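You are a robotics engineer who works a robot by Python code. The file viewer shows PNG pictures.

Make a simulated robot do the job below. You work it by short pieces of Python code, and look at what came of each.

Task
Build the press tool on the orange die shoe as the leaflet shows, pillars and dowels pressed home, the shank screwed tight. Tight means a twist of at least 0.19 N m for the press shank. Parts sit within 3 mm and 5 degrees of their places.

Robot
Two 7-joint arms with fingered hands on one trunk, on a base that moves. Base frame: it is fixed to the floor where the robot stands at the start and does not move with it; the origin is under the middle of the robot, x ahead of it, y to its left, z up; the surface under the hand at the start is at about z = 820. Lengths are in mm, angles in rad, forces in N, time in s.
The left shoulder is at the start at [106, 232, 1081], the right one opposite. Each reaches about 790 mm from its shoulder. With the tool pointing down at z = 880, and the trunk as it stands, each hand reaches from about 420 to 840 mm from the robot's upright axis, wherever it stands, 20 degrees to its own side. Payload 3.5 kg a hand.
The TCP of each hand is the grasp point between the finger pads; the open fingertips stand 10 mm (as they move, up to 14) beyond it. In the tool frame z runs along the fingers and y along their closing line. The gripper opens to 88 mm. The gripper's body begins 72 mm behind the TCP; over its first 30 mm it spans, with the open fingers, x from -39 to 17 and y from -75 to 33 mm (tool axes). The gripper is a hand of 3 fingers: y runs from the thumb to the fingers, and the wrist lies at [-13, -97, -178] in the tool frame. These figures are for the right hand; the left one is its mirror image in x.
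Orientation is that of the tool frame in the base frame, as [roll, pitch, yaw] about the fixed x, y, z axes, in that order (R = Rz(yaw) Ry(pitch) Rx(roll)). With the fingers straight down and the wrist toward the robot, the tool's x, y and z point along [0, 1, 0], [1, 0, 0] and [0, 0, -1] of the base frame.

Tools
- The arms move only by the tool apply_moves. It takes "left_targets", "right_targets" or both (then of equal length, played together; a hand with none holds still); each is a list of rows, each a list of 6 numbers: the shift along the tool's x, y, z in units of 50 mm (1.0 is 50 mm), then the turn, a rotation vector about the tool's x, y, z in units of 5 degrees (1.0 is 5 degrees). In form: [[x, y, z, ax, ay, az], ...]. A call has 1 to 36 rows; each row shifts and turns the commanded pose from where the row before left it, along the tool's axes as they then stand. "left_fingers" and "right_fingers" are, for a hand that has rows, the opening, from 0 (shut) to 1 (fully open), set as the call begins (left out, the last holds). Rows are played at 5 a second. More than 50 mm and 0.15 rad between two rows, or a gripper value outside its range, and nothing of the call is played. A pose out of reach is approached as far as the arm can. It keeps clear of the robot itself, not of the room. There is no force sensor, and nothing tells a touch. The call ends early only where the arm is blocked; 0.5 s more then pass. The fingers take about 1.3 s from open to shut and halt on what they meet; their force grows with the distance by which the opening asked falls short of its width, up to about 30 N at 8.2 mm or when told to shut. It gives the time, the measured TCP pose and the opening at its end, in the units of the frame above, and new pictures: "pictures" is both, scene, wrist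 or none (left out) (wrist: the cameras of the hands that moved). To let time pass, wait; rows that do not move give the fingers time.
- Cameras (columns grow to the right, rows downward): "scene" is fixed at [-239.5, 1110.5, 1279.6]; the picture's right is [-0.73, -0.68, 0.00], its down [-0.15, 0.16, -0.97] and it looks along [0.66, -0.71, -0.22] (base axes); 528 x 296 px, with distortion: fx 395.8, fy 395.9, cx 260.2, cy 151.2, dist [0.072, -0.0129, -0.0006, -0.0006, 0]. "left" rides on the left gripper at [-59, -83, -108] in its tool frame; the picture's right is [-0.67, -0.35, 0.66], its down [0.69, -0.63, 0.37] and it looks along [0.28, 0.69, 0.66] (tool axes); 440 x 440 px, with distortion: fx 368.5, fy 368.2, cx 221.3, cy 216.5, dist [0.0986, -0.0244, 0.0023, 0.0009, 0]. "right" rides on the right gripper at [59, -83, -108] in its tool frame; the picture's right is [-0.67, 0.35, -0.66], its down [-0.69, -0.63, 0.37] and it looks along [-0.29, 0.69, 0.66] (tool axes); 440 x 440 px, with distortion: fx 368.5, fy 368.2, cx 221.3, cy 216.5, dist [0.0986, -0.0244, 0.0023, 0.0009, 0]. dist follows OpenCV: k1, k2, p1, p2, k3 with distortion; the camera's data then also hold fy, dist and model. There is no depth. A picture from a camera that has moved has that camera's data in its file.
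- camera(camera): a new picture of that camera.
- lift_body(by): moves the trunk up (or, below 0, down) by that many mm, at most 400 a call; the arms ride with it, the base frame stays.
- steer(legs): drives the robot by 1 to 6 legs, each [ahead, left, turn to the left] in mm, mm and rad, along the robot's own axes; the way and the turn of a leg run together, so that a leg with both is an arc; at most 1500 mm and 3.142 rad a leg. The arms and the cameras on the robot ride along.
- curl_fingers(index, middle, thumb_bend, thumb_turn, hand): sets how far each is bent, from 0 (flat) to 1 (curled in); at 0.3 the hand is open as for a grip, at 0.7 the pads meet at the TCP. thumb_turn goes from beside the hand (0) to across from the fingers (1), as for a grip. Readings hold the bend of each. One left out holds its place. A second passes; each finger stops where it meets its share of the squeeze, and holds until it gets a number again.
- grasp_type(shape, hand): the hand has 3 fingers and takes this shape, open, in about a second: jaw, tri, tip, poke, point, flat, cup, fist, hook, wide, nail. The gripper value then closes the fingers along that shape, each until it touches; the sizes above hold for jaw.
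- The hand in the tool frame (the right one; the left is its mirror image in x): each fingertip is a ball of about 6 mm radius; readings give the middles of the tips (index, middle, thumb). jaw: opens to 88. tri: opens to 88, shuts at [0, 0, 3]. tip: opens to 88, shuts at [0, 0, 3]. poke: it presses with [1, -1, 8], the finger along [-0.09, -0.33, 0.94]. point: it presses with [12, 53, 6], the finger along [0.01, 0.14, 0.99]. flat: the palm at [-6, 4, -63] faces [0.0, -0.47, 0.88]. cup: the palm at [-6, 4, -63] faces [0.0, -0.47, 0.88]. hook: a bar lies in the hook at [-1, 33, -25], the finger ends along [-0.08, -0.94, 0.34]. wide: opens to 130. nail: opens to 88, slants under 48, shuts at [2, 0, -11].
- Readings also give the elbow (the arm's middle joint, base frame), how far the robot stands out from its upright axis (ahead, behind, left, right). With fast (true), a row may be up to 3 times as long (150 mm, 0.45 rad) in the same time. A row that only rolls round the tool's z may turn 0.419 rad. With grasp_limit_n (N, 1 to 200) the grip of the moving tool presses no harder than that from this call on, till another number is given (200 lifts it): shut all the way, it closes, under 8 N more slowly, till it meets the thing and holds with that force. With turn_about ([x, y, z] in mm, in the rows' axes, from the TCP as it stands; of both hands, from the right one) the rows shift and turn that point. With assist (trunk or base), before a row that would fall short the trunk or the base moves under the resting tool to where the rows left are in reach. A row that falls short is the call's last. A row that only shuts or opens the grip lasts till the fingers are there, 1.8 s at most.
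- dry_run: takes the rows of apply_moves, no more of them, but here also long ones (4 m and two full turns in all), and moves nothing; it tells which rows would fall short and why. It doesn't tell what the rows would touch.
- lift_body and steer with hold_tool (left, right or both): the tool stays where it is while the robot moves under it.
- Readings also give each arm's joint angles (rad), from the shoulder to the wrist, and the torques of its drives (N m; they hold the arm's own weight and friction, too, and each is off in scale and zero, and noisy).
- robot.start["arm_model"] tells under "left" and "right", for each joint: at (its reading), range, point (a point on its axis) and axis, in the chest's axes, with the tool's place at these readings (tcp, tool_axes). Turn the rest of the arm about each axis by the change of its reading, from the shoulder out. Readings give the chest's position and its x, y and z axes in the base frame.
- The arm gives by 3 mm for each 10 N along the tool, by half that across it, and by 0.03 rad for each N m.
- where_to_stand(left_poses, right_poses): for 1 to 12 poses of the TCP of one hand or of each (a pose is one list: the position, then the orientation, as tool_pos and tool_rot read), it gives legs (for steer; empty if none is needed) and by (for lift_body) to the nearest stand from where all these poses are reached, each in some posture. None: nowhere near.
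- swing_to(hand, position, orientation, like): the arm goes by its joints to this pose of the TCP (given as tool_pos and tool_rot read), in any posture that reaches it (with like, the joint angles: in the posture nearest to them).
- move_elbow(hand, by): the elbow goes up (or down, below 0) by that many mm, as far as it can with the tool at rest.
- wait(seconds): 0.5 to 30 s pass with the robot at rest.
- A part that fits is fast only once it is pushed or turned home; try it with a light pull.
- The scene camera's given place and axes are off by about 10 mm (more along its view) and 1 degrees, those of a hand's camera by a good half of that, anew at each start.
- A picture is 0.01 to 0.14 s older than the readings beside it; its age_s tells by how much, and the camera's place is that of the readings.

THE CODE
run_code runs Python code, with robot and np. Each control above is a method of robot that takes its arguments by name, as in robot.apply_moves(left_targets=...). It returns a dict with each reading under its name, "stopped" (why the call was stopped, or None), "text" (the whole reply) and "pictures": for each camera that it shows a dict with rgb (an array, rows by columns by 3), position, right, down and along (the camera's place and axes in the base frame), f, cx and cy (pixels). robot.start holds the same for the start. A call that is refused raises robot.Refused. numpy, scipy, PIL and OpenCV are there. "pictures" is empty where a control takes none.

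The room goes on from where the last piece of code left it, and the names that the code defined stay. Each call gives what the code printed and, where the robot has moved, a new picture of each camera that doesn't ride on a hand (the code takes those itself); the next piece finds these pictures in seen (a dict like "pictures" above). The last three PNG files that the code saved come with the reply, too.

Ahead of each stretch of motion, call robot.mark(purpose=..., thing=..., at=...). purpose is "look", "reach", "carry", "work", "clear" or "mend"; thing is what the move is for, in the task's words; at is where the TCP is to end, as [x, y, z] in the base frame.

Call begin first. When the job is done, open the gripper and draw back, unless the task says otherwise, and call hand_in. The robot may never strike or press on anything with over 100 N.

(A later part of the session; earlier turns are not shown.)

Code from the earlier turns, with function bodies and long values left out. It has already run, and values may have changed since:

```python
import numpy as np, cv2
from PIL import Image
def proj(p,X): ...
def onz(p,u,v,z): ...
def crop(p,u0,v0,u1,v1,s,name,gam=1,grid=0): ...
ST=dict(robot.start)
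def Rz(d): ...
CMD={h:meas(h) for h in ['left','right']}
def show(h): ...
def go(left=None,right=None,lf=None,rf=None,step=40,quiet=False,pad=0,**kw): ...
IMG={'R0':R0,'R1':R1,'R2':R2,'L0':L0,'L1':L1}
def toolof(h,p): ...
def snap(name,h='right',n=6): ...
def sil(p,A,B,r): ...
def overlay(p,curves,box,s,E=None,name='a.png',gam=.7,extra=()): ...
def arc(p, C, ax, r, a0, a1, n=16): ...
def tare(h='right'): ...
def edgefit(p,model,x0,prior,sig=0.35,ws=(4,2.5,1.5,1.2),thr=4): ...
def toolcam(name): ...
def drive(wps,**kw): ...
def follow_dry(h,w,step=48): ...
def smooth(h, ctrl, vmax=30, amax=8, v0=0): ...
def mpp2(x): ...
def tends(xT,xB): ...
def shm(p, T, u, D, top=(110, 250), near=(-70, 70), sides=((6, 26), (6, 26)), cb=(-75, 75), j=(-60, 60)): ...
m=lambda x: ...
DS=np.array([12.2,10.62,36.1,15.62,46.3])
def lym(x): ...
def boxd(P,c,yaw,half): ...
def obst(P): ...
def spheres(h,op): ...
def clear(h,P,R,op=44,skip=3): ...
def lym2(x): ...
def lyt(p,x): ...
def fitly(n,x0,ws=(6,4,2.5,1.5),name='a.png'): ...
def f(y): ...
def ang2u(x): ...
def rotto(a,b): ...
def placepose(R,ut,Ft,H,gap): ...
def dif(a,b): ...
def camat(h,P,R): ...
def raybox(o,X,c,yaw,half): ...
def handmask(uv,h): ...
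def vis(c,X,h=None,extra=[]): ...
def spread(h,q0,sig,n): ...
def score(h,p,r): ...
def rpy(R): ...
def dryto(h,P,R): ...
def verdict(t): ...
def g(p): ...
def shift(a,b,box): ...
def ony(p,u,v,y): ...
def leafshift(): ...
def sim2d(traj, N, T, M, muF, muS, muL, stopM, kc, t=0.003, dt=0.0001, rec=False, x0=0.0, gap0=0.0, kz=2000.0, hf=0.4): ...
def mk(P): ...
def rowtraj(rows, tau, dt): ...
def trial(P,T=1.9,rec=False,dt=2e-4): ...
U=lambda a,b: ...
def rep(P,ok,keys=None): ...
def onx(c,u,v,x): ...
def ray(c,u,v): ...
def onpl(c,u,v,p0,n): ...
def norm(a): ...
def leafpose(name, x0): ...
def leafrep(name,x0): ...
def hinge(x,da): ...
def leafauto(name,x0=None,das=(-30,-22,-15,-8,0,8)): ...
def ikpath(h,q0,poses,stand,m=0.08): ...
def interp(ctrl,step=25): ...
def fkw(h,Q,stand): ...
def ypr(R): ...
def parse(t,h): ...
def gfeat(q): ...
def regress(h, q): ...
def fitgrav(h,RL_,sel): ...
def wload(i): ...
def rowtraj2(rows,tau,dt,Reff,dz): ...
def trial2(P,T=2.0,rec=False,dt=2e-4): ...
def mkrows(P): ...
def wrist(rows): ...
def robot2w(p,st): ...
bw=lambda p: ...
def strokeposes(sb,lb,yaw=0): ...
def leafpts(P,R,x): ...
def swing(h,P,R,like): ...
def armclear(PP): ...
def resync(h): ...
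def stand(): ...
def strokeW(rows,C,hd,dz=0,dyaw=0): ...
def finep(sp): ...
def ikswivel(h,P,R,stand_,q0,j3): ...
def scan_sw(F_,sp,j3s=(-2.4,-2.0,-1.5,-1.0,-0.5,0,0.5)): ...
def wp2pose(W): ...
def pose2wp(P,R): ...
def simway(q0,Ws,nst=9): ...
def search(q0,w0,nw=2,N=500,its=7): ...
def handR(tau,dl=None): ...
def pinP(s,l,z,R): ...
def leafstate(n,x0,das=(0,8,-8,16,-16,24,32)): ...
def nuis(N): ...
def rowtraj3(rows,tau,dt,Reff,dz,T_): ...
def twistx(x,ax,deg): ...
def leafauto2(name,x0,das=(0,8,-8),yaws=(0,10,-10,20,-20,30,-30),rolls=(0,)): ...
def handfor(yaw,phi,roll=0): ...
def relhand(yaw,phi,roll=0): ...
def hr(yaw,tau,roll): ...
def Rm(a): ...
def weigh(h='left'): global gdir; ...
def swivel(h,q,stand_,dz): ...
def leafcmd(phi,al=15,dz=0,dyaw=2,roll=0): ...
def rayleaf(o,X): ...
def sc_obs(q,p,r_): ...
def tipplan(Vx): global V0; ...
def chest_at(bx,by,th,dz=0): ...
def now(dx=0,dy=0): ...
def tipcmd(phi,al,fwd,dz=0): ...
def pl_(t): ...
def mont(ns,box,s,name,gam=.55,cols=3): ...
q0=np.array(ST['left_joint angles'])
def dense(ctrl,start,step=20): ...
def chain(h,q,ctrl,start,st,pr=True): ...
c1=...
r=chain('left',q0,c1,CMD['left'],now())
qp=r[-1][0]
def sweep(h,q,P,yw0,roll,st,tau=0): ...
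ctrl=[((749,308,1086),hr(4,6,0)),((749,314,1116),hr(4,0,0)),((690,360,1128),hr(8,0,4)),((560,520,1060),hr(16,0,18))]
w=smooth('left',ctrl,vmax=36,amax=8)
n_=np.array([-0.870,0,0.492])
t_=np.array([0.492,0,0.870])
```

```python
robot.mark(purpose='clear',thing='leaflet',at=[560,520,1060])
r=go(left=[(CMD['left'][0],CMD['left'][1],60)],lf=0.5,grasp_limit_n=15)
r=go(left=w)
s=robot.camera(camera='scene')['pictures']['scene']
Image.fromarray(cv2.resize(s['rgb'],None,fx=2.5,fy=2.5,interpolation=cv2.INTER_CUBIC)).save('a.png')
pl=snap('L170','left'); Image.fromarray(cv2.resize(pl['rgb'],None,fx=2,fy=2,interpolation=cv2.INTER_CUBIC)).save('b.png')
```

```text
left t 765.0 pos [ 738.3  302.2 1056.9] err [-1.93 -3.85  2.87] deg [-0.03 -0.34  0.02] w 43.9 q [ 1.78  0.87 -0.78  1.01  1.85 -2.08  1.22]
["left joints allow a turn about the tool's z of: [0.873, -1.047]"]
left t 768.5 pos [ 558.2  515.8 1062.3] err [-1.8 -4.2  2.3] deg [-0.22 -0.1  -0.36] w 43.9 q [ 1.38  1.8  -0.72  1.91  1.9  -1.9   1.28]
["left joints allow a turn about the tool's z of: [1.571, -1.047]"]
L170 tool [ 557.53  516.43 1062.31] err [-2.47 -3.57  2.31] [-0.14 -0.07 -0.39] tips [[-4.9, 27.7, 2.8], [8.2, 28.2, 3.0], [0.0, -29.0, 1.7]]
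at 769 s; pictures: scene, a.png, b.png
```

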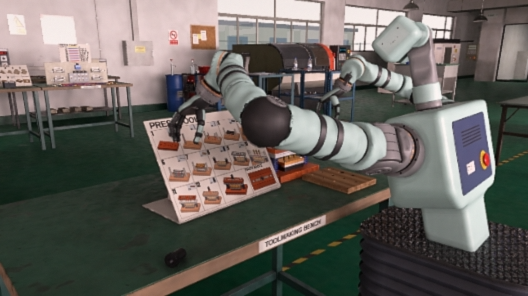

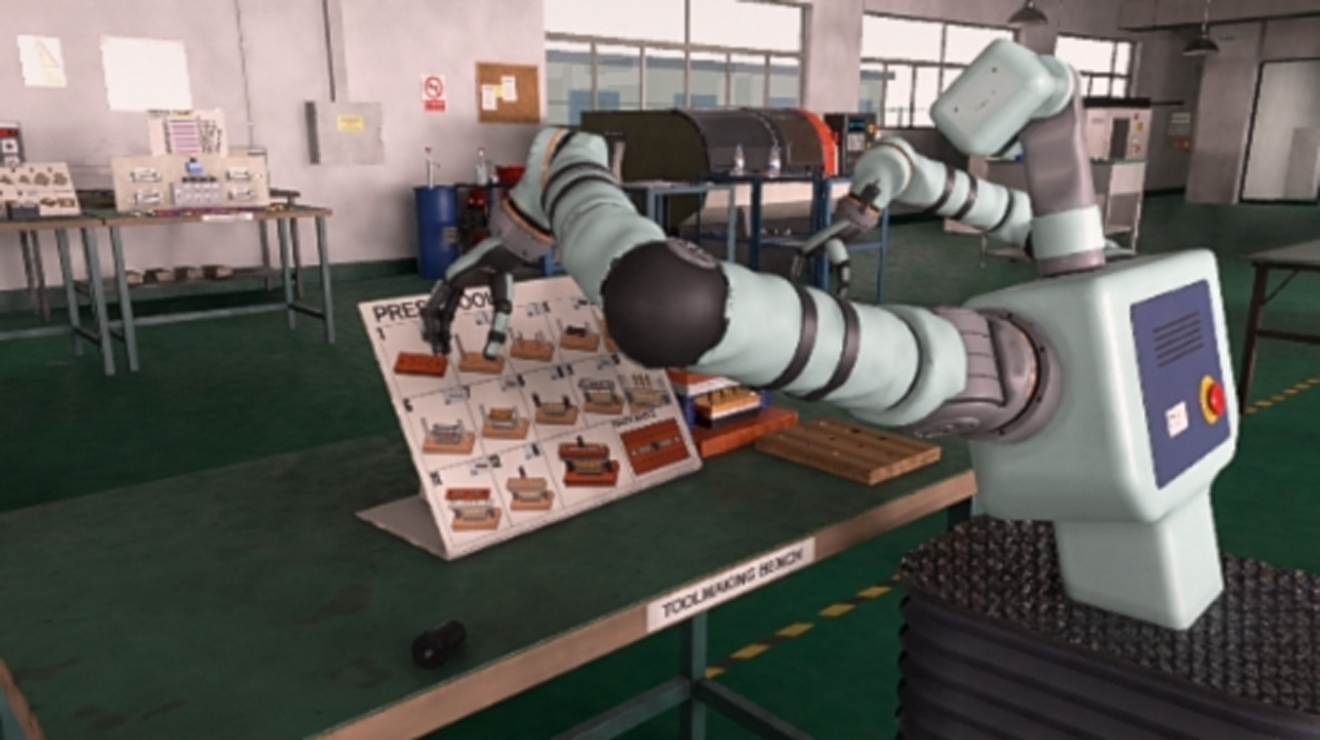

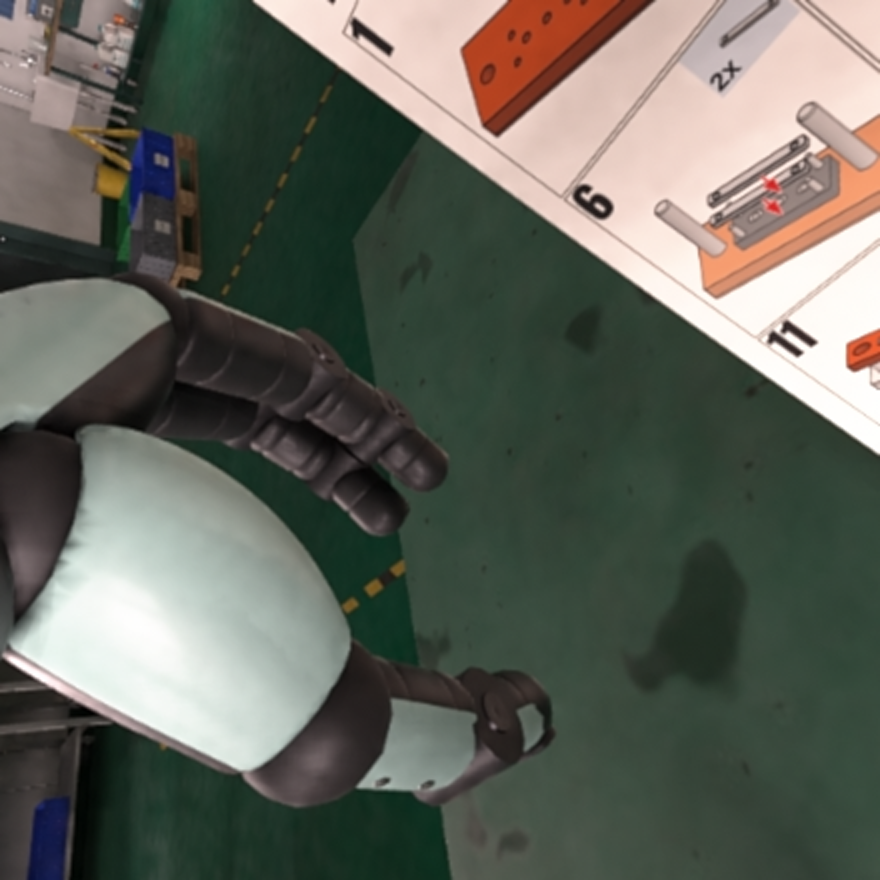

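```python
robot.mark(purpose='reach',thing='press shank',at=[441,646,835])
r=drive([(90,-60,0)])
print(r['text'][-600:]); show('left'); show('right')
st=now(); q0=np.array(ST['left_joint angles'])
for lam in (45,):
  for hov in [(441,640,900),(425,635,895),(420,620,900),(430,650,885)]:
    c=camat('left',np.array(hov,float),hr(23,0,lam)); X=np.array([(433,665,837),(449,628,833),(441,646,848)],float); uv=proj(c,X); print(hov,uv.round().tolist(),handmask(uv,'left'))
```

```text
legs [[38.18, -127.73, 0.01]] now [ 91.8 -63.8] 0.3 t 770.3
 -0.259, 1.797]
right_gripper_width: 43.7
right_shape: jaw
right_bend: [0.5, 0.51, 0.5, 1.0]
right_fingertips: [[4.8, 28.3, 3.0], [-9.1, 28.5, 3.3], [-0.6, -29.4, 1.7]]
right_joint angles: [1.585, 1.363, -0.798, 1.944, -1.953, 1.674, -2.8]
right_joint torques: [13.2, 4.65, 5.83, -0.82, 0.01, -0.3, 0.12]
right_elbow: [380.8, -535.2, 1123.7]
trunk travel left (down, up): [-148.0, 307.0]
robot x, y, heading: [91.8, -63.8, 0.005]
stands out: [569.0, 251.0, 587.0, 540.0]
chest position: [139.4, -63.9, 1064.4]
chest axes: [[0.9684, 0.0026, -0.2494], [-0.0025, 1.0, 0.0008], [0.2494, -0.0001, 0.9684]]
left t 770.3 pos [ 592.   392.5 1062.7] err [-1.02 -2.86  2.7 ] deg [-0.11 -0.07 -0.7 ] w 43.9 q [ 1.38  1.8  -0.72  1.91  1.9  -1.9   1.28]
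right t 770.3 pos [ 597.3 -245.5 1038.7] err [-4.68 -0.92 -1.3 ] deg [ 0.08 -0.04 -0.19] w 43.7 q [ 1.58  1.36 -0.8   1.94 -1.95  1.67 -2.8 ]
(441, 640, 900) [[342.0, 282.0], [371.0, 218.0], [330.0, 259.0]] [False False False]
(425, 635, 895) [[315.0, 258.0], [338.0, 194.0], [302.0, 234.0]] [False False False]
(420, 620, 900) [[309.0, 256.0], [329.0, 198.0], [296.0, 235.0]] [False False False]
(430, 650, 885) [[312.0, 262.0], [338.0, 191.0], [297.0, 236.0]] [False False False]
at 770 s; pictures: scene
```

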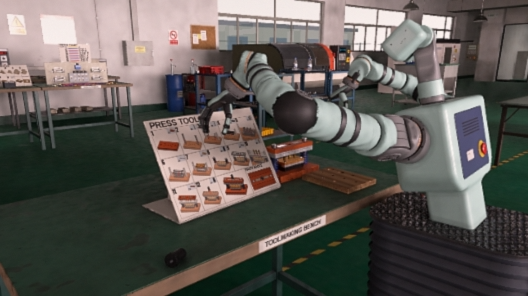

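```python
ctrl=[((490,570,960),hr(21,0,36)),((443,643,886),hr(23,0,45))]
w=smooth('left',ctrl,vmax=40,amax=8)
print([clear('left',a[0],a[1],44,0) for a in w]); print(follow_dry('left',w))
o=ikpath('left',q0,[(a[0],a[1]) for a in w],now()); print(o[-1][0].round(2),max(a[1] for a in o),o[-1][2].round())
r=go(left=w)
pl=snap('L171','left'); Image.fromarray(cv2.resize(pl['rgb'],None,fx=2,fy=2,interpolation=cv2.INTER_CUBIC)).save('b.png')
crop(pl,280,170,420,320,6,'a.png',gam=.5,grid=20)
```

```text
[(90, 'leaflet', 3), (94, 'leaflet', 3), (99, 'leaflet', 3), (105, 'leaflet', 3), (111, 'leaflet', 3), (116, 'leaflet', 6), (121, 'leaflet', 6), (128, 'table', 0), (106, 'table', 0), (86, 'table', 0), (70, 'table', 0), (59, 'table', 0), (54, 'table', 0)]
(13, 'every row is in reach\nleft fingertips at the last pose, as now bent (base frame): [[471.0, 652.0, 882.0], [467.0, 661.0, 892.0], [417.0, 633.0, 886.0]]')
[ 0.97  2.17 -1.4   1.91  0.89 -0.97  1.22] 2.7284807751782454e-13 [[ 174.  110. 1056.]
 [ 191.  175. 1060.]
 [ 180.  253. 1104.]
 [ 175.  446. 1192.]
 [ 249.  481. 1143.]
 [ 399.  498. 1021.]
 [ 418.  539.  990.]]
left t 773.4 pos [444.7 641.9 887.5] err [ 1.7 -1.1  1.5] deg [-0.15  0.01 -0.52] w 43.9 q [ 0.99  2.18 -1.41  1.92  0.89 -0.95  1.2 ]
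["left joints allow a turn about the tool's z of: [4.538, -1.222]"]
L171 tool [442.61 643.23 887.08] err [-0.39  0.23  1.08] [-0.01  0.1  -0.53] tips [[-4.9, 27.7, 2.8], [8.2, 28.2, 3.0], [0.0, -29.0, 1.7]]
at 773 s; pictures: scene, b.png, a.png
```

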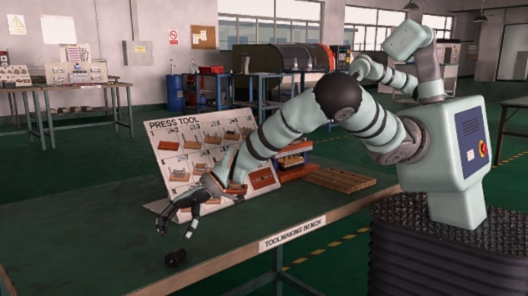

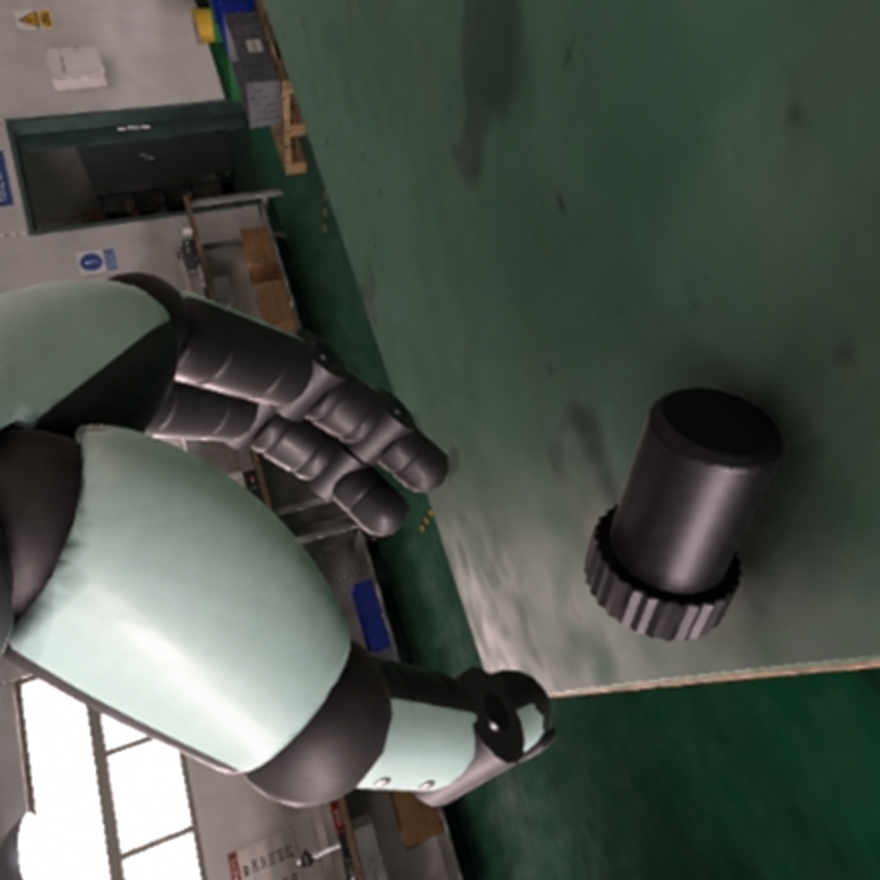

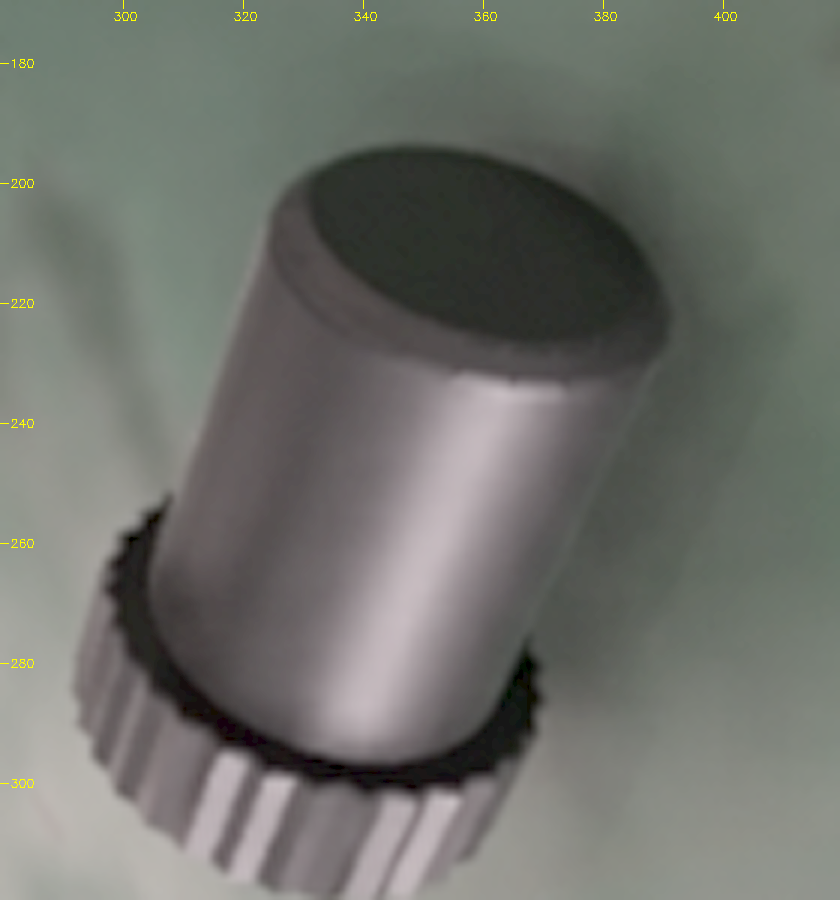

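```python
def uv_(az,el): return np.array([np.cos(az)*np.cos(el),np.sin(az)*np.cos(el),np.sin(el)])
KF=dict(top=(100,260),near=(-80,80),sides=((4,28),(4,28)),cb=(-75,75),j=(-75,75))
def fitS(p,x0,pr=(5,5,3,.2,.1),ws=(8,5,3,2,1.3),name='a.png',K=KF,s=6,D=None):
    D=D or DS; x0=np.array(x0,float); m=lambda x: shm(p,x[:3],uv_(*x[3:5]),D,**K)
    x,sd_,E,e=edgefit(p,m,x0,lambda x:(x-x0)/np.array(pr),ws=ws,thr=2)
    u=uv_(*x[3:5]); print('top',x[:3].round(2),'az,el',np.degrees(x[3:]).round(2),'foot',(x[:3]-u*D[4]).round(2),'sd',sd_[:3].round(2),np.degrees(sd_[3:]).round(2),'res',round(e,2),len(E))
    U=proj(p,np.vstack(m(x))); b=(max(int(U[:,0].min())-15,0),max(int(U[:,1].min())-15,0),min(int(U[:,0].max())+15,440),min(int(U[:,1].max())+15,440))
    if name: overlay(p,m(x),b,s,E,name=name,gam=.5)
    return x
T0=onz(pl,361,210,832.6); F0=onz(pl,331,281,836.3); print(T0,F0)
d_=T0-F0; xs=fitS(pl,np.r_[T0,np.arctan2(d_[1],d_[0]),np.radians(-5.5)])
```

```text
[450.34 617.75 832.6 ] [434.52 654.85 836.3 ]
top [448.8  616.1  835.02] az,el [-69.44  -3.14] foot [432.56 659.38 837.55] sd [0.09 0.24 0.18] [0.15 0.17] res 0.32 61
at 773 s; pictures: a.png
```

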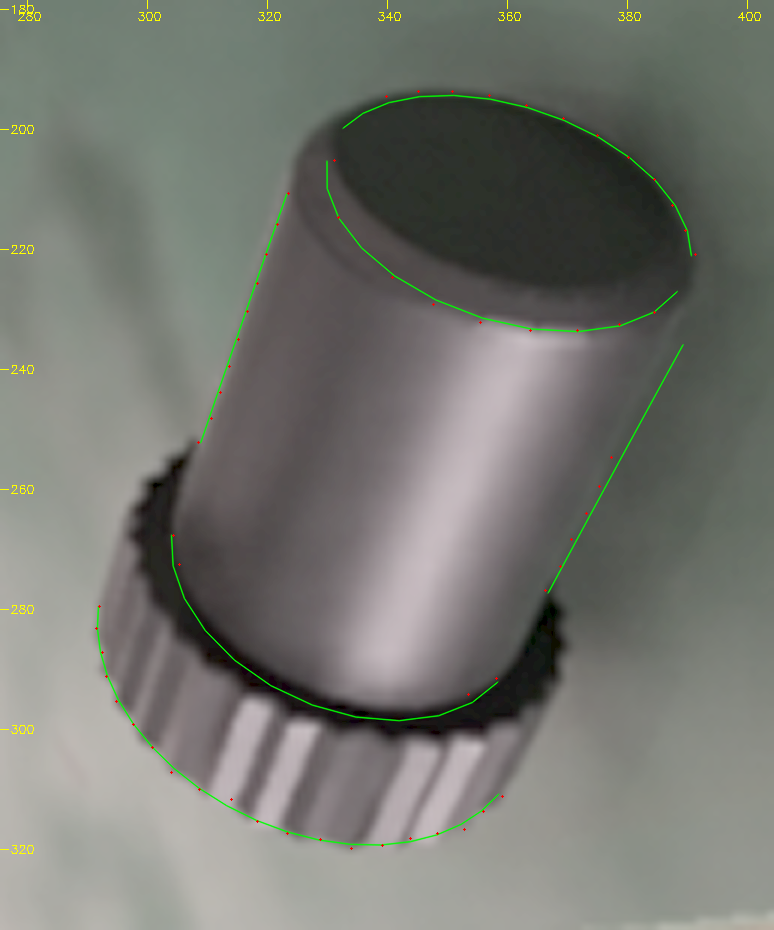

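```python
def shm2(p,T,u,D,top=(100,260),near=(-80,80),ch=(-60,60),sides=((4,28),(4,28)),cb=(-75,75),j=(-75,75),ct=(-70,70)):
    r,rf,L1,rc,L2=D; out=[]
    if top: out.append(arc(p,T,u,rf+0.1,*top,14))
    if near: out.append(arc(p,T,u,rf,*near,14))
    if ch: out.append(arc(p,T-u*1.6,u,r,*ch,10))
    for o,s_ in zip(sil(p,T-u*30,T,r),sides):
        if s_: out.append(T+o-np.linspace(*s_,10)[:,None]*u)
    if j: out.append(arc(p,T-u*L1,u,r,*j,14))
    if cb: out.append(arc(p,T-u*(L2-0.4),u,rc-0.2,*cb,20))
    if ct: out.append(arc(p,T-u*L1,u,rc-0.4,*ct,16))
    return out
def fitS(p,x0,pr=(5,5,3,.2,.1),ws=(3,2,1.5,1.2),name='a.png',s=6,D=None,**K):
    D=D or DS; x0=np.array(x0,float); m=lambda x: shm2(p,x[:3],uv_(*x[3:5]),D,**K)
    x,sd_,E,e=edgefit(p,m,x0,lambda x:(x-x0)/np.array(pr),ws=ws,thr=2)
    u=uv_(*x[3:5]); print('top',x[:3].round(2),'az,el',np.degrees(x[3:]).round(2),'foot',(x[:3]-u*D[4]).round(2),'sd',sd_[:3].round(2),np.degrees(sd_[3:]).round(2),'res',round(e,2),len(E))
    U=proj(p,np.vstack(m(x))); b=(max(int(U[:,0].min())-15,0),max(int(U[:,1].min())-15,0),min(int(U[:,0].max())+15,440),min(int(U[:,1].max())+15,440))
    if name: overlay(p,m(x),b,s,E,name=name,gam=.5)
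    return x
T0=onz(pl,360.5,210.3,833.5); F0=onz(pl,331,281,837.3); d_=T0-F0
xs=fitS(pl,np.r_[T0,np.radians(-68),np.radians(-5.5)])
xs=fitS(pl,xs)
```

```text
top [451.54 620.13 831.36] az,el [-65.05  -6.68] foot [432.14 661.82 836.74] sd [0.07 0.19 0.13] [0.13 0.14] res 0.41 103
top [451.63 620.3  831.25] az,el [-65.    -6.69] foot [432.2  661.98 836.64] sd [0.07 0.19 0.13] [0.13 0.14] res 0.41 100
at 773 s; pictures: a.png
```

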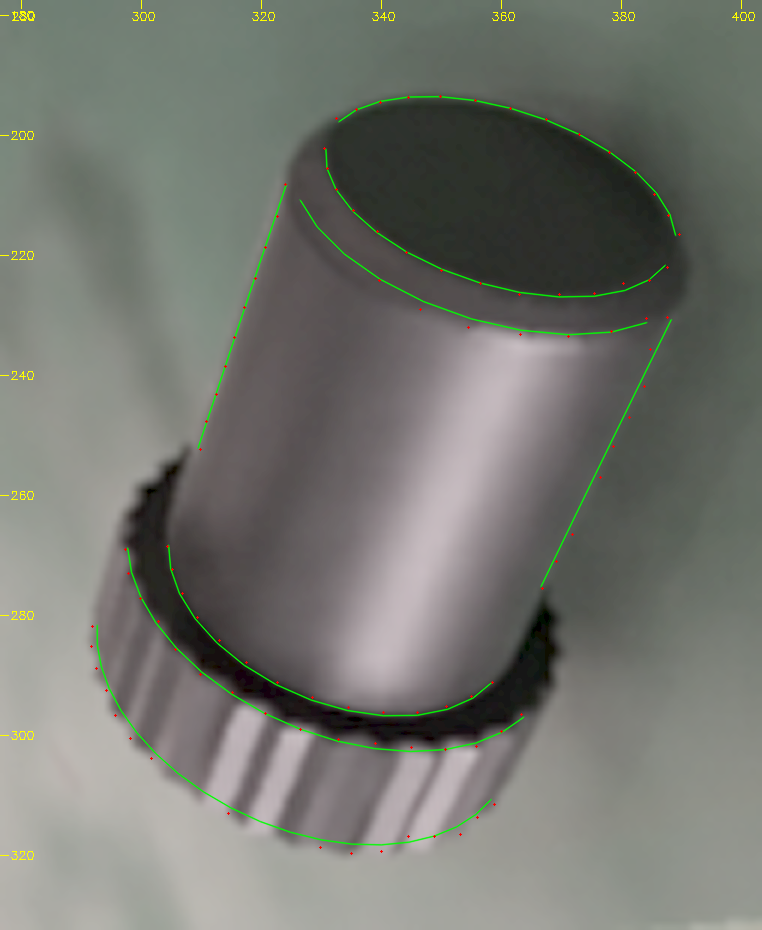

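```python
def mD(x): return shm2(pl,x[:3],uv_(*x[3:5]),x[5:10])
def prD(x):
    u=uv_(*x[3:5]); T=x[:3]; c=np.cos(x[4])
    z1=(T-u*1.6)[2]-x[5]*c; z2=(T-u*x[7])[2]-(x[8]-0.1)*c
    return np.r_[(z1-820.5)/0.7,(z1-z2)/0.1,(x[5:10]-np.array(DS))/np.array([.3,.3,1,.4,1])]
x,sd_,E,e=edgefit(pl,mD,np.r_[xs,DS],prD,ws=(2.5,1.8,1.3),thr=2)
print(x[:3].round(2),np.degrees(x[3:5]).round(2),x[5:].round(2),sd_.round(2),e)
overlay(pl,mD(x),(280,180,405,335),6,E,gam=.5)
xD=x.copy(); DS2=list(x[5:])
```

```text
[451.06 618.77 832.39] [-65.58  -5.99] [12.18 10.35 35.47 15.73 46.82] [0.24 0.7  0.52 0.   0.   0.08 0.08 0.24 0.11 0.34] 0.21927807083501039
at 773 s; pictures: a.png
```

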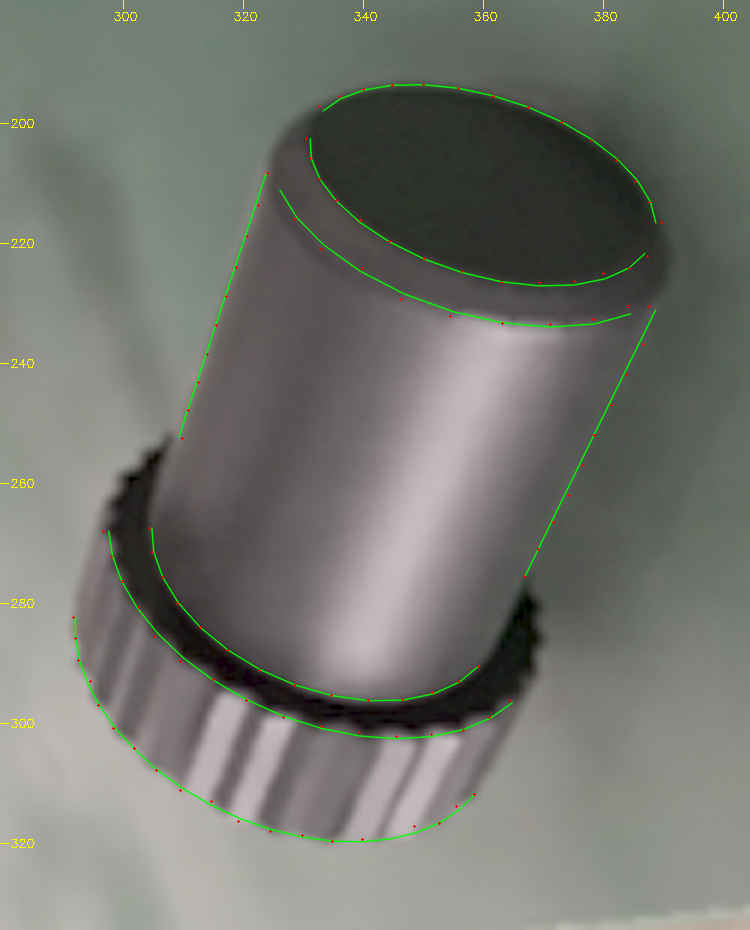

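```python
u=uv_(*xD[3:5]); G=xD[:3]-u*18.5; RG=hr(24.4,0,45); G=G-RG[:,1]*0.0+[0,0,0.5]; print(G)
off=np.array([-0.4,0.2,1.1])
robot.mark(purpose='reach',thing='press shank',at=G.round(1).tolist())
w=smooth('left',[(G-off+[0,0,0.8],Rz(0.5)@RG)],vmax=16,amax=5)
r=go(left=w)
pl=snap('L172','left'); 
xs2=fitS(pl,xD[:5],D=DS2,cb=(-75,20),ct=(-70,20),j=(-75,20),sides=((4,20),(4,20)),s=5)
P_,R_=toolof('left',IMG['L172']); u2=uv_(*xs2[3:]); print('top in tool',R_.T@(xs2[:3]-P_),'axis in tool',R_.T@u2,'grip point',R_.T@(xs2[:3]-u2*18.5-P_))
Image.fromarray(cv2.resize(pl['rgb'],None,fx=2,fy=2,interpolation=cv2.INTER_CUBIC)).save('b.png')
```

```text
[443.45 635.52 834.82]
left t 775.5 pos [444.1 634.2 837.1] err [ 0.25 -1.12  2.58] deg [ 0.09  0.02 -0.73] w 43.9 q [ 0.95  2.07 -1.46  1.91  0.78 -1.03  1.4 ]
["left joints allow a turn about the tool's z of: [4.712, -1.222]"]
L172 tool [443.44 633.86 836.99] err [-0.42 -1.47  2.47] [ 0.07  0.08 -0.74] tips [[-4.9, 27.7, 2.8], [8.2, 28.2, 3.0], [0.0, -29.0, 1.7]]
top [451.81 617.2  832.93] az,el [-65.38  -5.41] foot [432.39 659.57 837.34] sd [0.07 0.25 0.08] [0.15 0.14] res 0.37 87
top in tool [-16.02   0.82 -10.32] axis in tool [-0.77  0.01 -0.64] grip point [-1.79  0.67  1.49]
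at 776 s; pictures: scene, a.png, b.png
```

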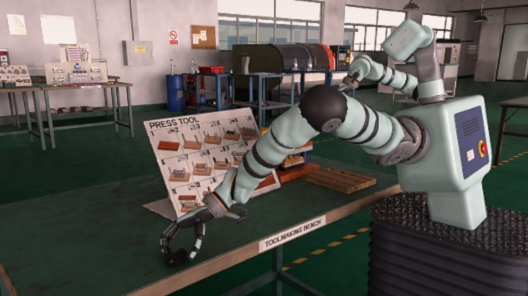

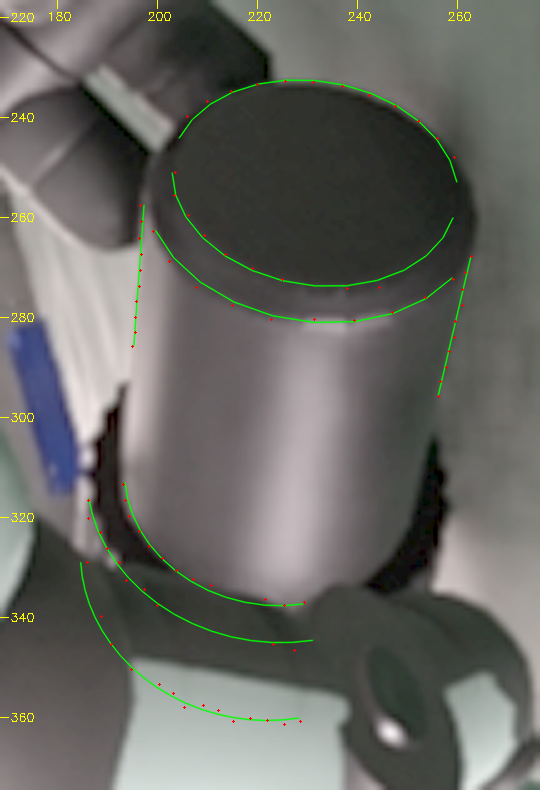

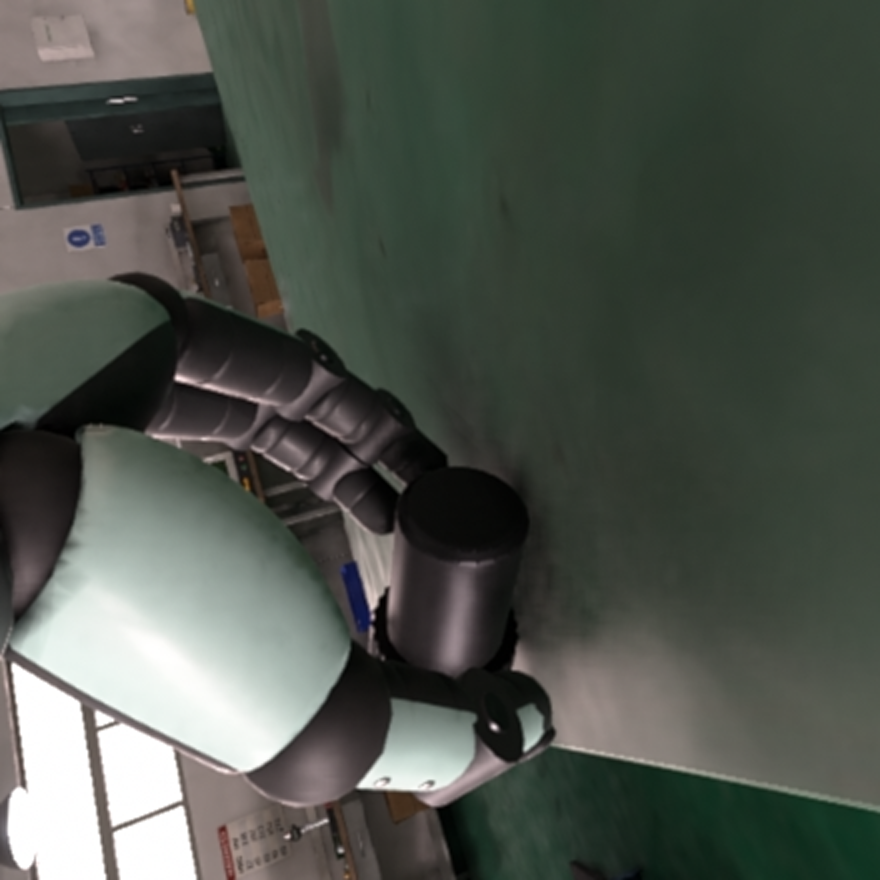

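```python
xs2=fitS(pl,xs2,D=DS2,cb=None,ct=None,j=(-75,10),sides=((4,20),(4,20)),s=5,name=None)
u2=uv_(*xs2[3:]); g=R_.T@(xs2[:3]-u2*18.5-P_); print(g, R_@g)
tare('left'); print(weigh())
Pn=CMD['left'][0]+R_@(g-[0,0.1,0])*[1,1,0]*0.8+[0,0,-2.2]
r=go(left=[(Pn,None,60)])
r=go(left=[(Pn,None,60)],lf=0,grasp_limit_n=15)
pl=snap('L173','left'); print(ST['left_bend'])
crop(pl,140,200,320,400,5,'a.png',gam=.5,grid=20)
```

```text
top [451.42 617.15 832.75] az,el [-67.1   -5.93] foot [433.29 660.05 837.58] sd [0.07 0.25 0.08] [0.18 0.15] res 0.29 65
[-1.73  0.85  1.57] [ 0.82  0.24 -2.33]
(0.0, 0.3)
left t 776.0 pos [445.8 635.1 834.2] err [ 1.37 -0.39  1.88] deg [ 0.02  0.04 -0.69] w 43.9 q [ 0.94  2.06 -1.46  1.9   0.78 -1.03  1.41]
["left joints allow a turn about the tool's z of: [0.524, -1.222]"]
left t 777.9 pos [445.8 634.9 834.4] err [ 1.37 -0.59  2.08] deg [ 0.15  0.04 -0.79] w 18.7 q [ 0.94  2.06 -1.46  1.9   0.78 -1.03  1.41]
["left joints allow a turn about the tool's z of: [0.524, -1.222]"]
L173 tool [444.16 634.02 834.47] err [-0.27 -1.47  2.15] [ 0.02  0.06 -0.74] tips [[-5.3, 13.9, 2.5], [8.6, 14.5, 3.7], [0.4, -16.7, 2.2]]
[0.62, 0.62, 0.6, 1.0]
at 778 s; pictures: scene, a.png
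```

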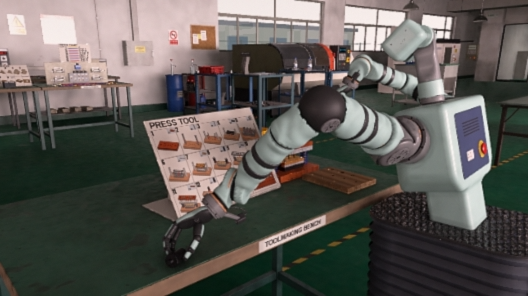

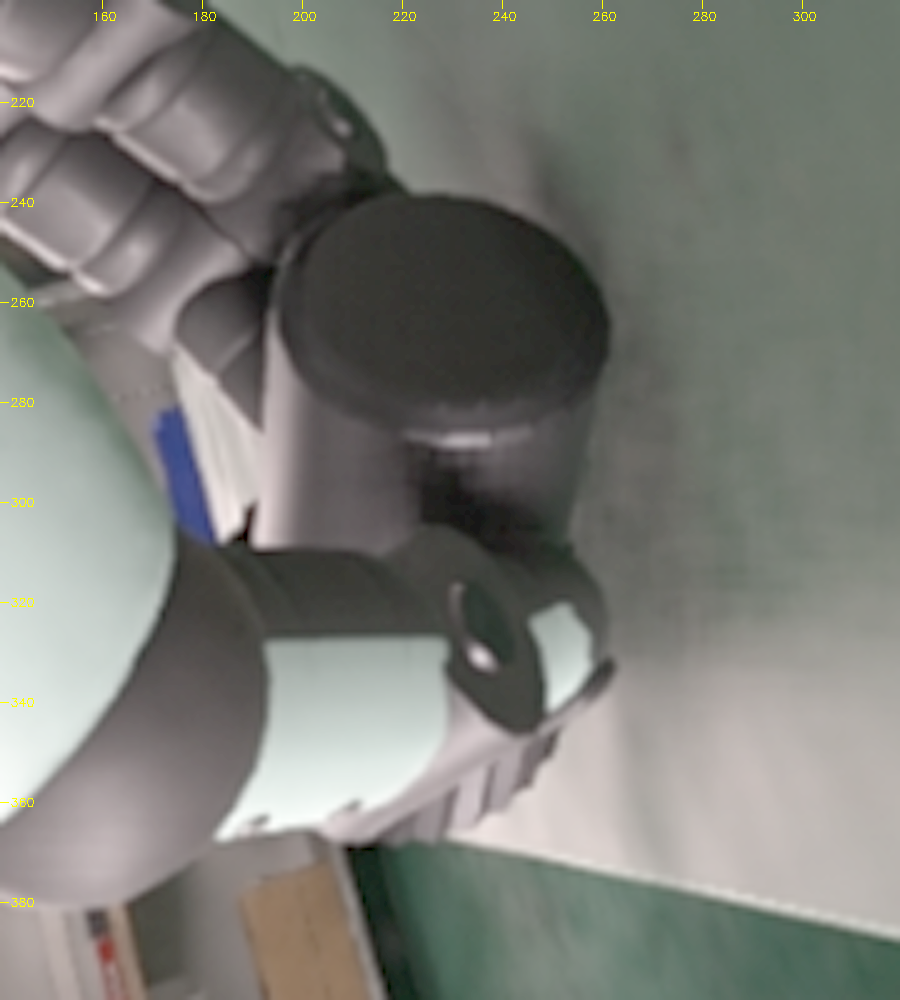

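```python
KH=dict(cb=(5,40),ct=None,j=None,sides=((3,11),(3,11)),ch=(-60,60))
def ihS(n,x0,name='a.png',**K):
    if n not in IMG: snap(n,'left')
    p=toolcam(n); KK=dict(KH); KK.update(K)
    x=fitS(p,x0,pr=(3,3,3,.08,.08),D=DS2,name=name,s=5,**KK); u=uv_(*x[3:]); print('   u',u.round(3),'grip pt',(x[:3]-u*18.5).round(2)); return x
ut=np.array([-0.777,0.0,-0.629]); x0=np.r_[np.array([0,-0.6,0.])+ut*18.5,np.pi,np.arcsin(ut[2])]
xh0=ihS('L173',x0,name='b.png')
robot.mark(purpose='carry',thing='press shank',at=[680,-53,966])
P0=CMD['left'][0].copy()
r=go(left=[(P0+[0,0,4],None,60),(P0+[4,0,10],None,60),(P0+[14,-2,14],None,60),(P0+[28,-6,15],None,60),(P0+[36,-9,15],None,60)])
print(weigh()); xh1=ihS('L174',xh0)
```

```text
top [-14.81  -2.09 -12.37] az,el [179.81 -39.37] foot [21.38 -2.21 17.33] sd [0.1  0.15 0.17] [0.17 0.25] res 0.32 70
   u [-0.77  0.   -0.63] grip pt [-0.51 -2.14 -0.63]
left t 779.3 pos [482.3 625.2 849.1] err [ 1.87 -1.29  1.78] deg [-0.12  0.06 -0.72] w 18.4 q [ 0.99  2.   -1.38  1.85  0.9  -1.12  1.31]
["left joints allow a turn about the tool's z of: [4.712, -1.222]"]
(2.8, 0.3)
L174 tool [480.37 625.21 849.42] err [-0.07 -1.28  2.1 ] [-0.11  0.16 -0.61] tips [[-4.9, 15.2, 3.2], [8.6, 14.1, 3.4], [-0.5, -17.3, 1.7]]
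top [-14.54  -2.08 -13.38] az,el [181.22 -38.26] foot [22.21 -1.3  15.61] sd [0.12 0.19 0.21] [0.19 0.34] res 0.42 52
   u [-0.79 -0.02 -0.62] grip pt [-0.02 -1.77 -1.92]
at 779 s; pictures: scene, b.png, a.png
```

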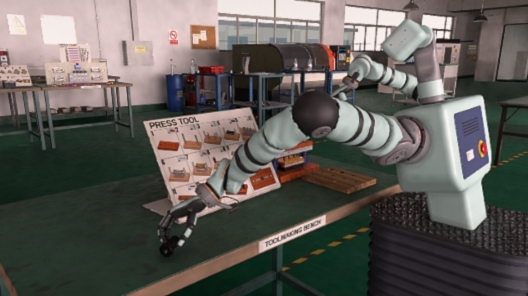

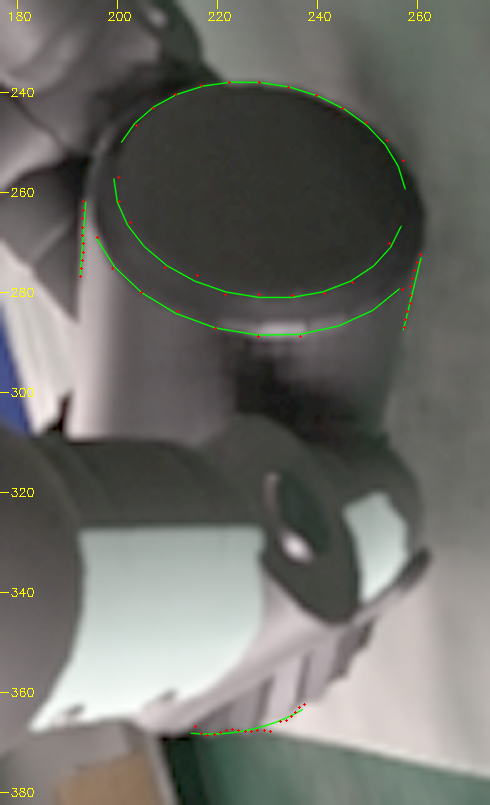

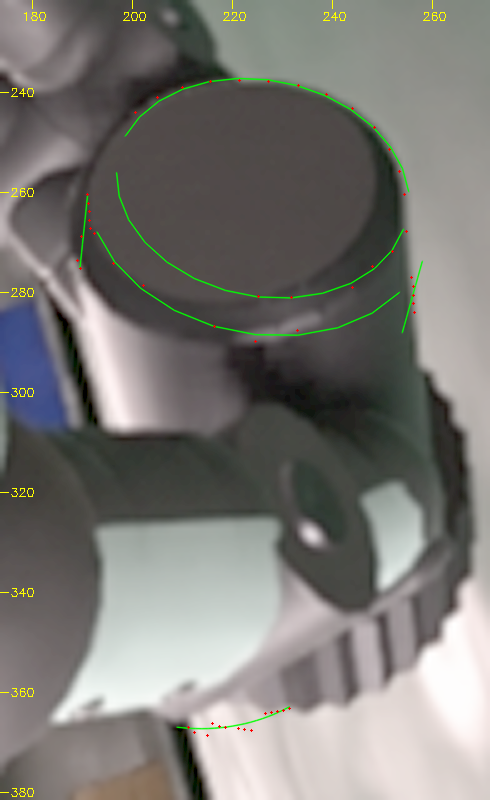

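```python
best=None
p=toolcam('L174')
for el in (-45,-50,-55):
    u0=uv_(np.pi,np.radians(el)); x0=np.r_[np.array([-0.5,-2,-0.5])+u0*18.5,np.pi,np.radians(el)]
    print(el,proj(p,x0[:3]).round())
el=-50; u0=uv_(np.pi,np.radians(el)); T0=p['position']+ray(p,220,259)*np.linalg.norm(xh0[:3]-p['position'])/np.linalg.norm(ray(p,220,259))
xh1=ihS('L174',np.r_[T0,np.pi,np.radians(el)],cb=(-5,85),sides=((3,11),(3,11)))
xh1=ihS('L174',xh1,cb=(-5,85),sides=((3,11),(3,11)))
crop(IMG['L174'],140,200,320,400,5,'b.png',gam=.5,grid=20)
```

```text
-45 [[224. 259.]]
-50 [[220. 261.]]
-55 [[215. 262.]]
top [-12.65  -0.86 -14.43] az,el [176.64 -51.88] foot [16.2  -2.56 22.4 ] sd [0.11 0.16 0.2 ] [0.18 0.12] res 0.25 71
   u [-0.62  0.04 -0.79] grip pt [-1.25 -1.53  0.12]
top [-12.56  -0.73 -14.23] az,el [176.55 -51.87] foot [16.29 -2.47 22.6 ] sd [0.11 0.15 0.19] [0.18 0.12] res 0.21 72
   u [-0.62  0.04 -0.79] grip pt [-1.16 -1.41  0.32]
at 779 s; pictures: a.png, b.png
```

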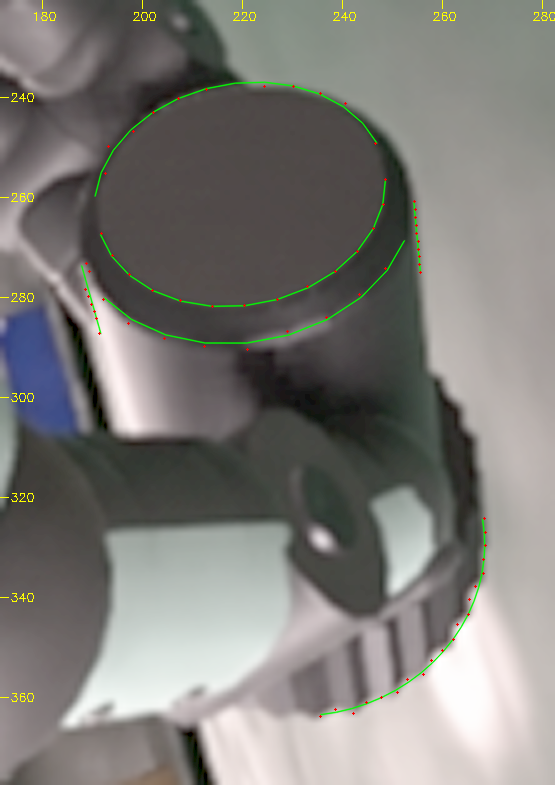

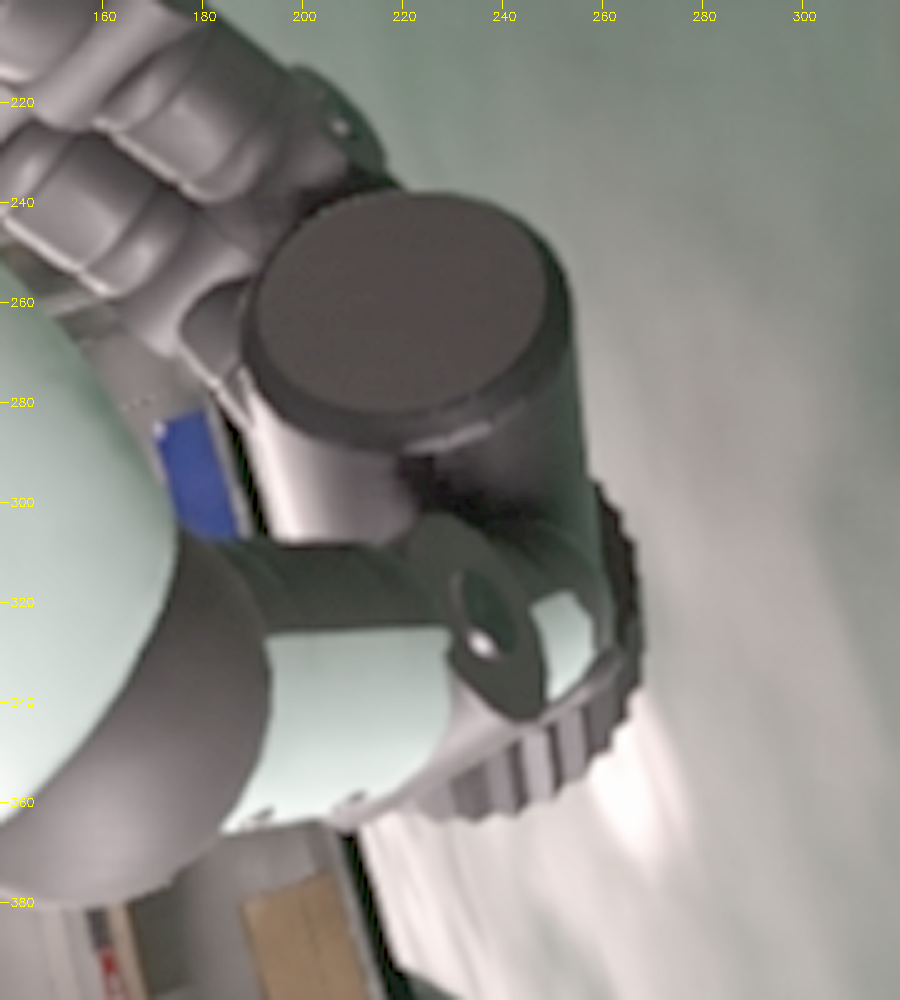

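```python
q0=np.array(ST['left_joint angles']); st=now()
cA=[((515,590,862),hr(16,0,28)),((535,470,874),hr(0,0,0))]
cB=[((535,300,880),hr(-12,0,-22)),((555,110,950),hr(0,0,-38)),((610,10,995),hr(40,0,-38)),((680,-53,990),hr(70,0,-38))]
ra=chain('left',q0,cA+cB,CMD['left'],st)
for c in cA+cB: print(clear('left',np.array(c[0],float),c[1],24,0))
print(sweep('left',ra[-1][0],(680,-53,966),70,-38,st))
for yw in (90,70,40,20,0,-10,-20,-30,-40,-50): print(yw,clear('left',np.array([680,-53,966.]),hr(yw,0,-38),op=44,skip=3))
print(CMD['right'][0],ST['right_elbow'])
```

```text
[515 590 862] [16.  0. 28.] q [ 1.04  2.06 -1.34  1.82  1.12 -0.76  0.98] e 0.0 elb [ 196.  457. 1170.]
[535 470 874] [0. 0. 0.] q [ 1.15  2.11 -1.37  1.88  2.05 -0.5   0.12] e 0.0 elb [ 182.  454. 1178.]
[535 300 880] [-12.   0. -22.] q [ 1.25  2.02 -1.37  2.09  2.38 -0.52  0.03] e 0.0 elb [ 204.  460. 1162.]
[555 110 950] [  0.   0. -38.] q [ 1.36  1.71 -1.09  2.39  1.39 -0.68  1.72] e 0.0 elb [ 287.  455. 1128.]
[610  10 995] [ 40.   0. -38.] q [ 1.09  0.41 -0.39  2.24  1.45 -2.78  2.92] e 21.3 elb [438. 231. 893.]
[680 -53 990] [ 70.   0. -38.] q [ 1.24 -0.25 -0.23  1.64  0.44 -2.77  2.81] e 27.0 elb [410.  35. 903.]
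(31, 'table', 0)
(44, 'table', 0)
(47, 'table', 1)
(71, 'leaflet', 7)
(45, 'tool', 1)
(26, 'tool', 1)
[75, -70]
90 (14, 'tool', 4)
70 (14, 'tool', 4)
40 (14, 'tool', 4)
20 (14, 'tool', 4)
0 (16, 'tool', 4)
-10 (17, 'tool', 4)
-20 (17, 'tool', 4)
-30 (17, 'tool', 4)
-40 (16, 'leaflet', 17)
-50 (-7, 'leaflet', 17)
[ 601.98 -244.58 1040.  ] [382.7, -533.7, 1120.6]
at 779 s; pictures: none, as the robot has not moved
```

```python
w=smooth('left',cA,vmax=20,amax=5); print(follow_dry('left',w))
r=go(left=w,lf=0,grasp_limit_n=18)
print(weigh()); snap('L175','left')
crop(IMG['L175'],140,200,320,400,5,'b.png',gam=.5,grid=20)
xh2=ihS('L175',xh1,cb=(-5,85),ws=(5,3,2,1.3))
```

```text
(17, 'every row is in reach\nleft fingertips at the last pose, as now bent (base frame): [[549.0, 463.0, 873.0], [549.0, 477.0, 873.0], [517.0, 468.0, 874.0]]')
left t 783.2 pos [534.2 469.3 875.3] err [-0.8 -0.7  1.3] deg [-0.17 -0.21 -0.56] w 17.2 q [ 1.13  2.13 -1.36  1.89  2.08 -0.49  0.07]
["left joints allow a turn about the tool's z of: [0.0, 0.0]"]
(1.8, 0.5)
L175 tool [532.56 466.99 875.35] err [-2.44 -3.01  1.35] [-0.01 -0.11 -0.54] tips [[-5.4, 13.5, 2.8], [10.1, 13.8, 2.3], [0.1, -14.9, 1.7]]
top [-11.83  -0.64 -13.44] az,el [179.14 -53.29] foot [16.15 -1.06 24.09] sd [0.12 0.16 0.21] [0.2  0.11] res 0.34 76
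   u [-0.6   0.01 -0.8 ] grip pt [-0.78 -0.8   1.39]
at 783 s; pictures: scene, b.png, a.png
```

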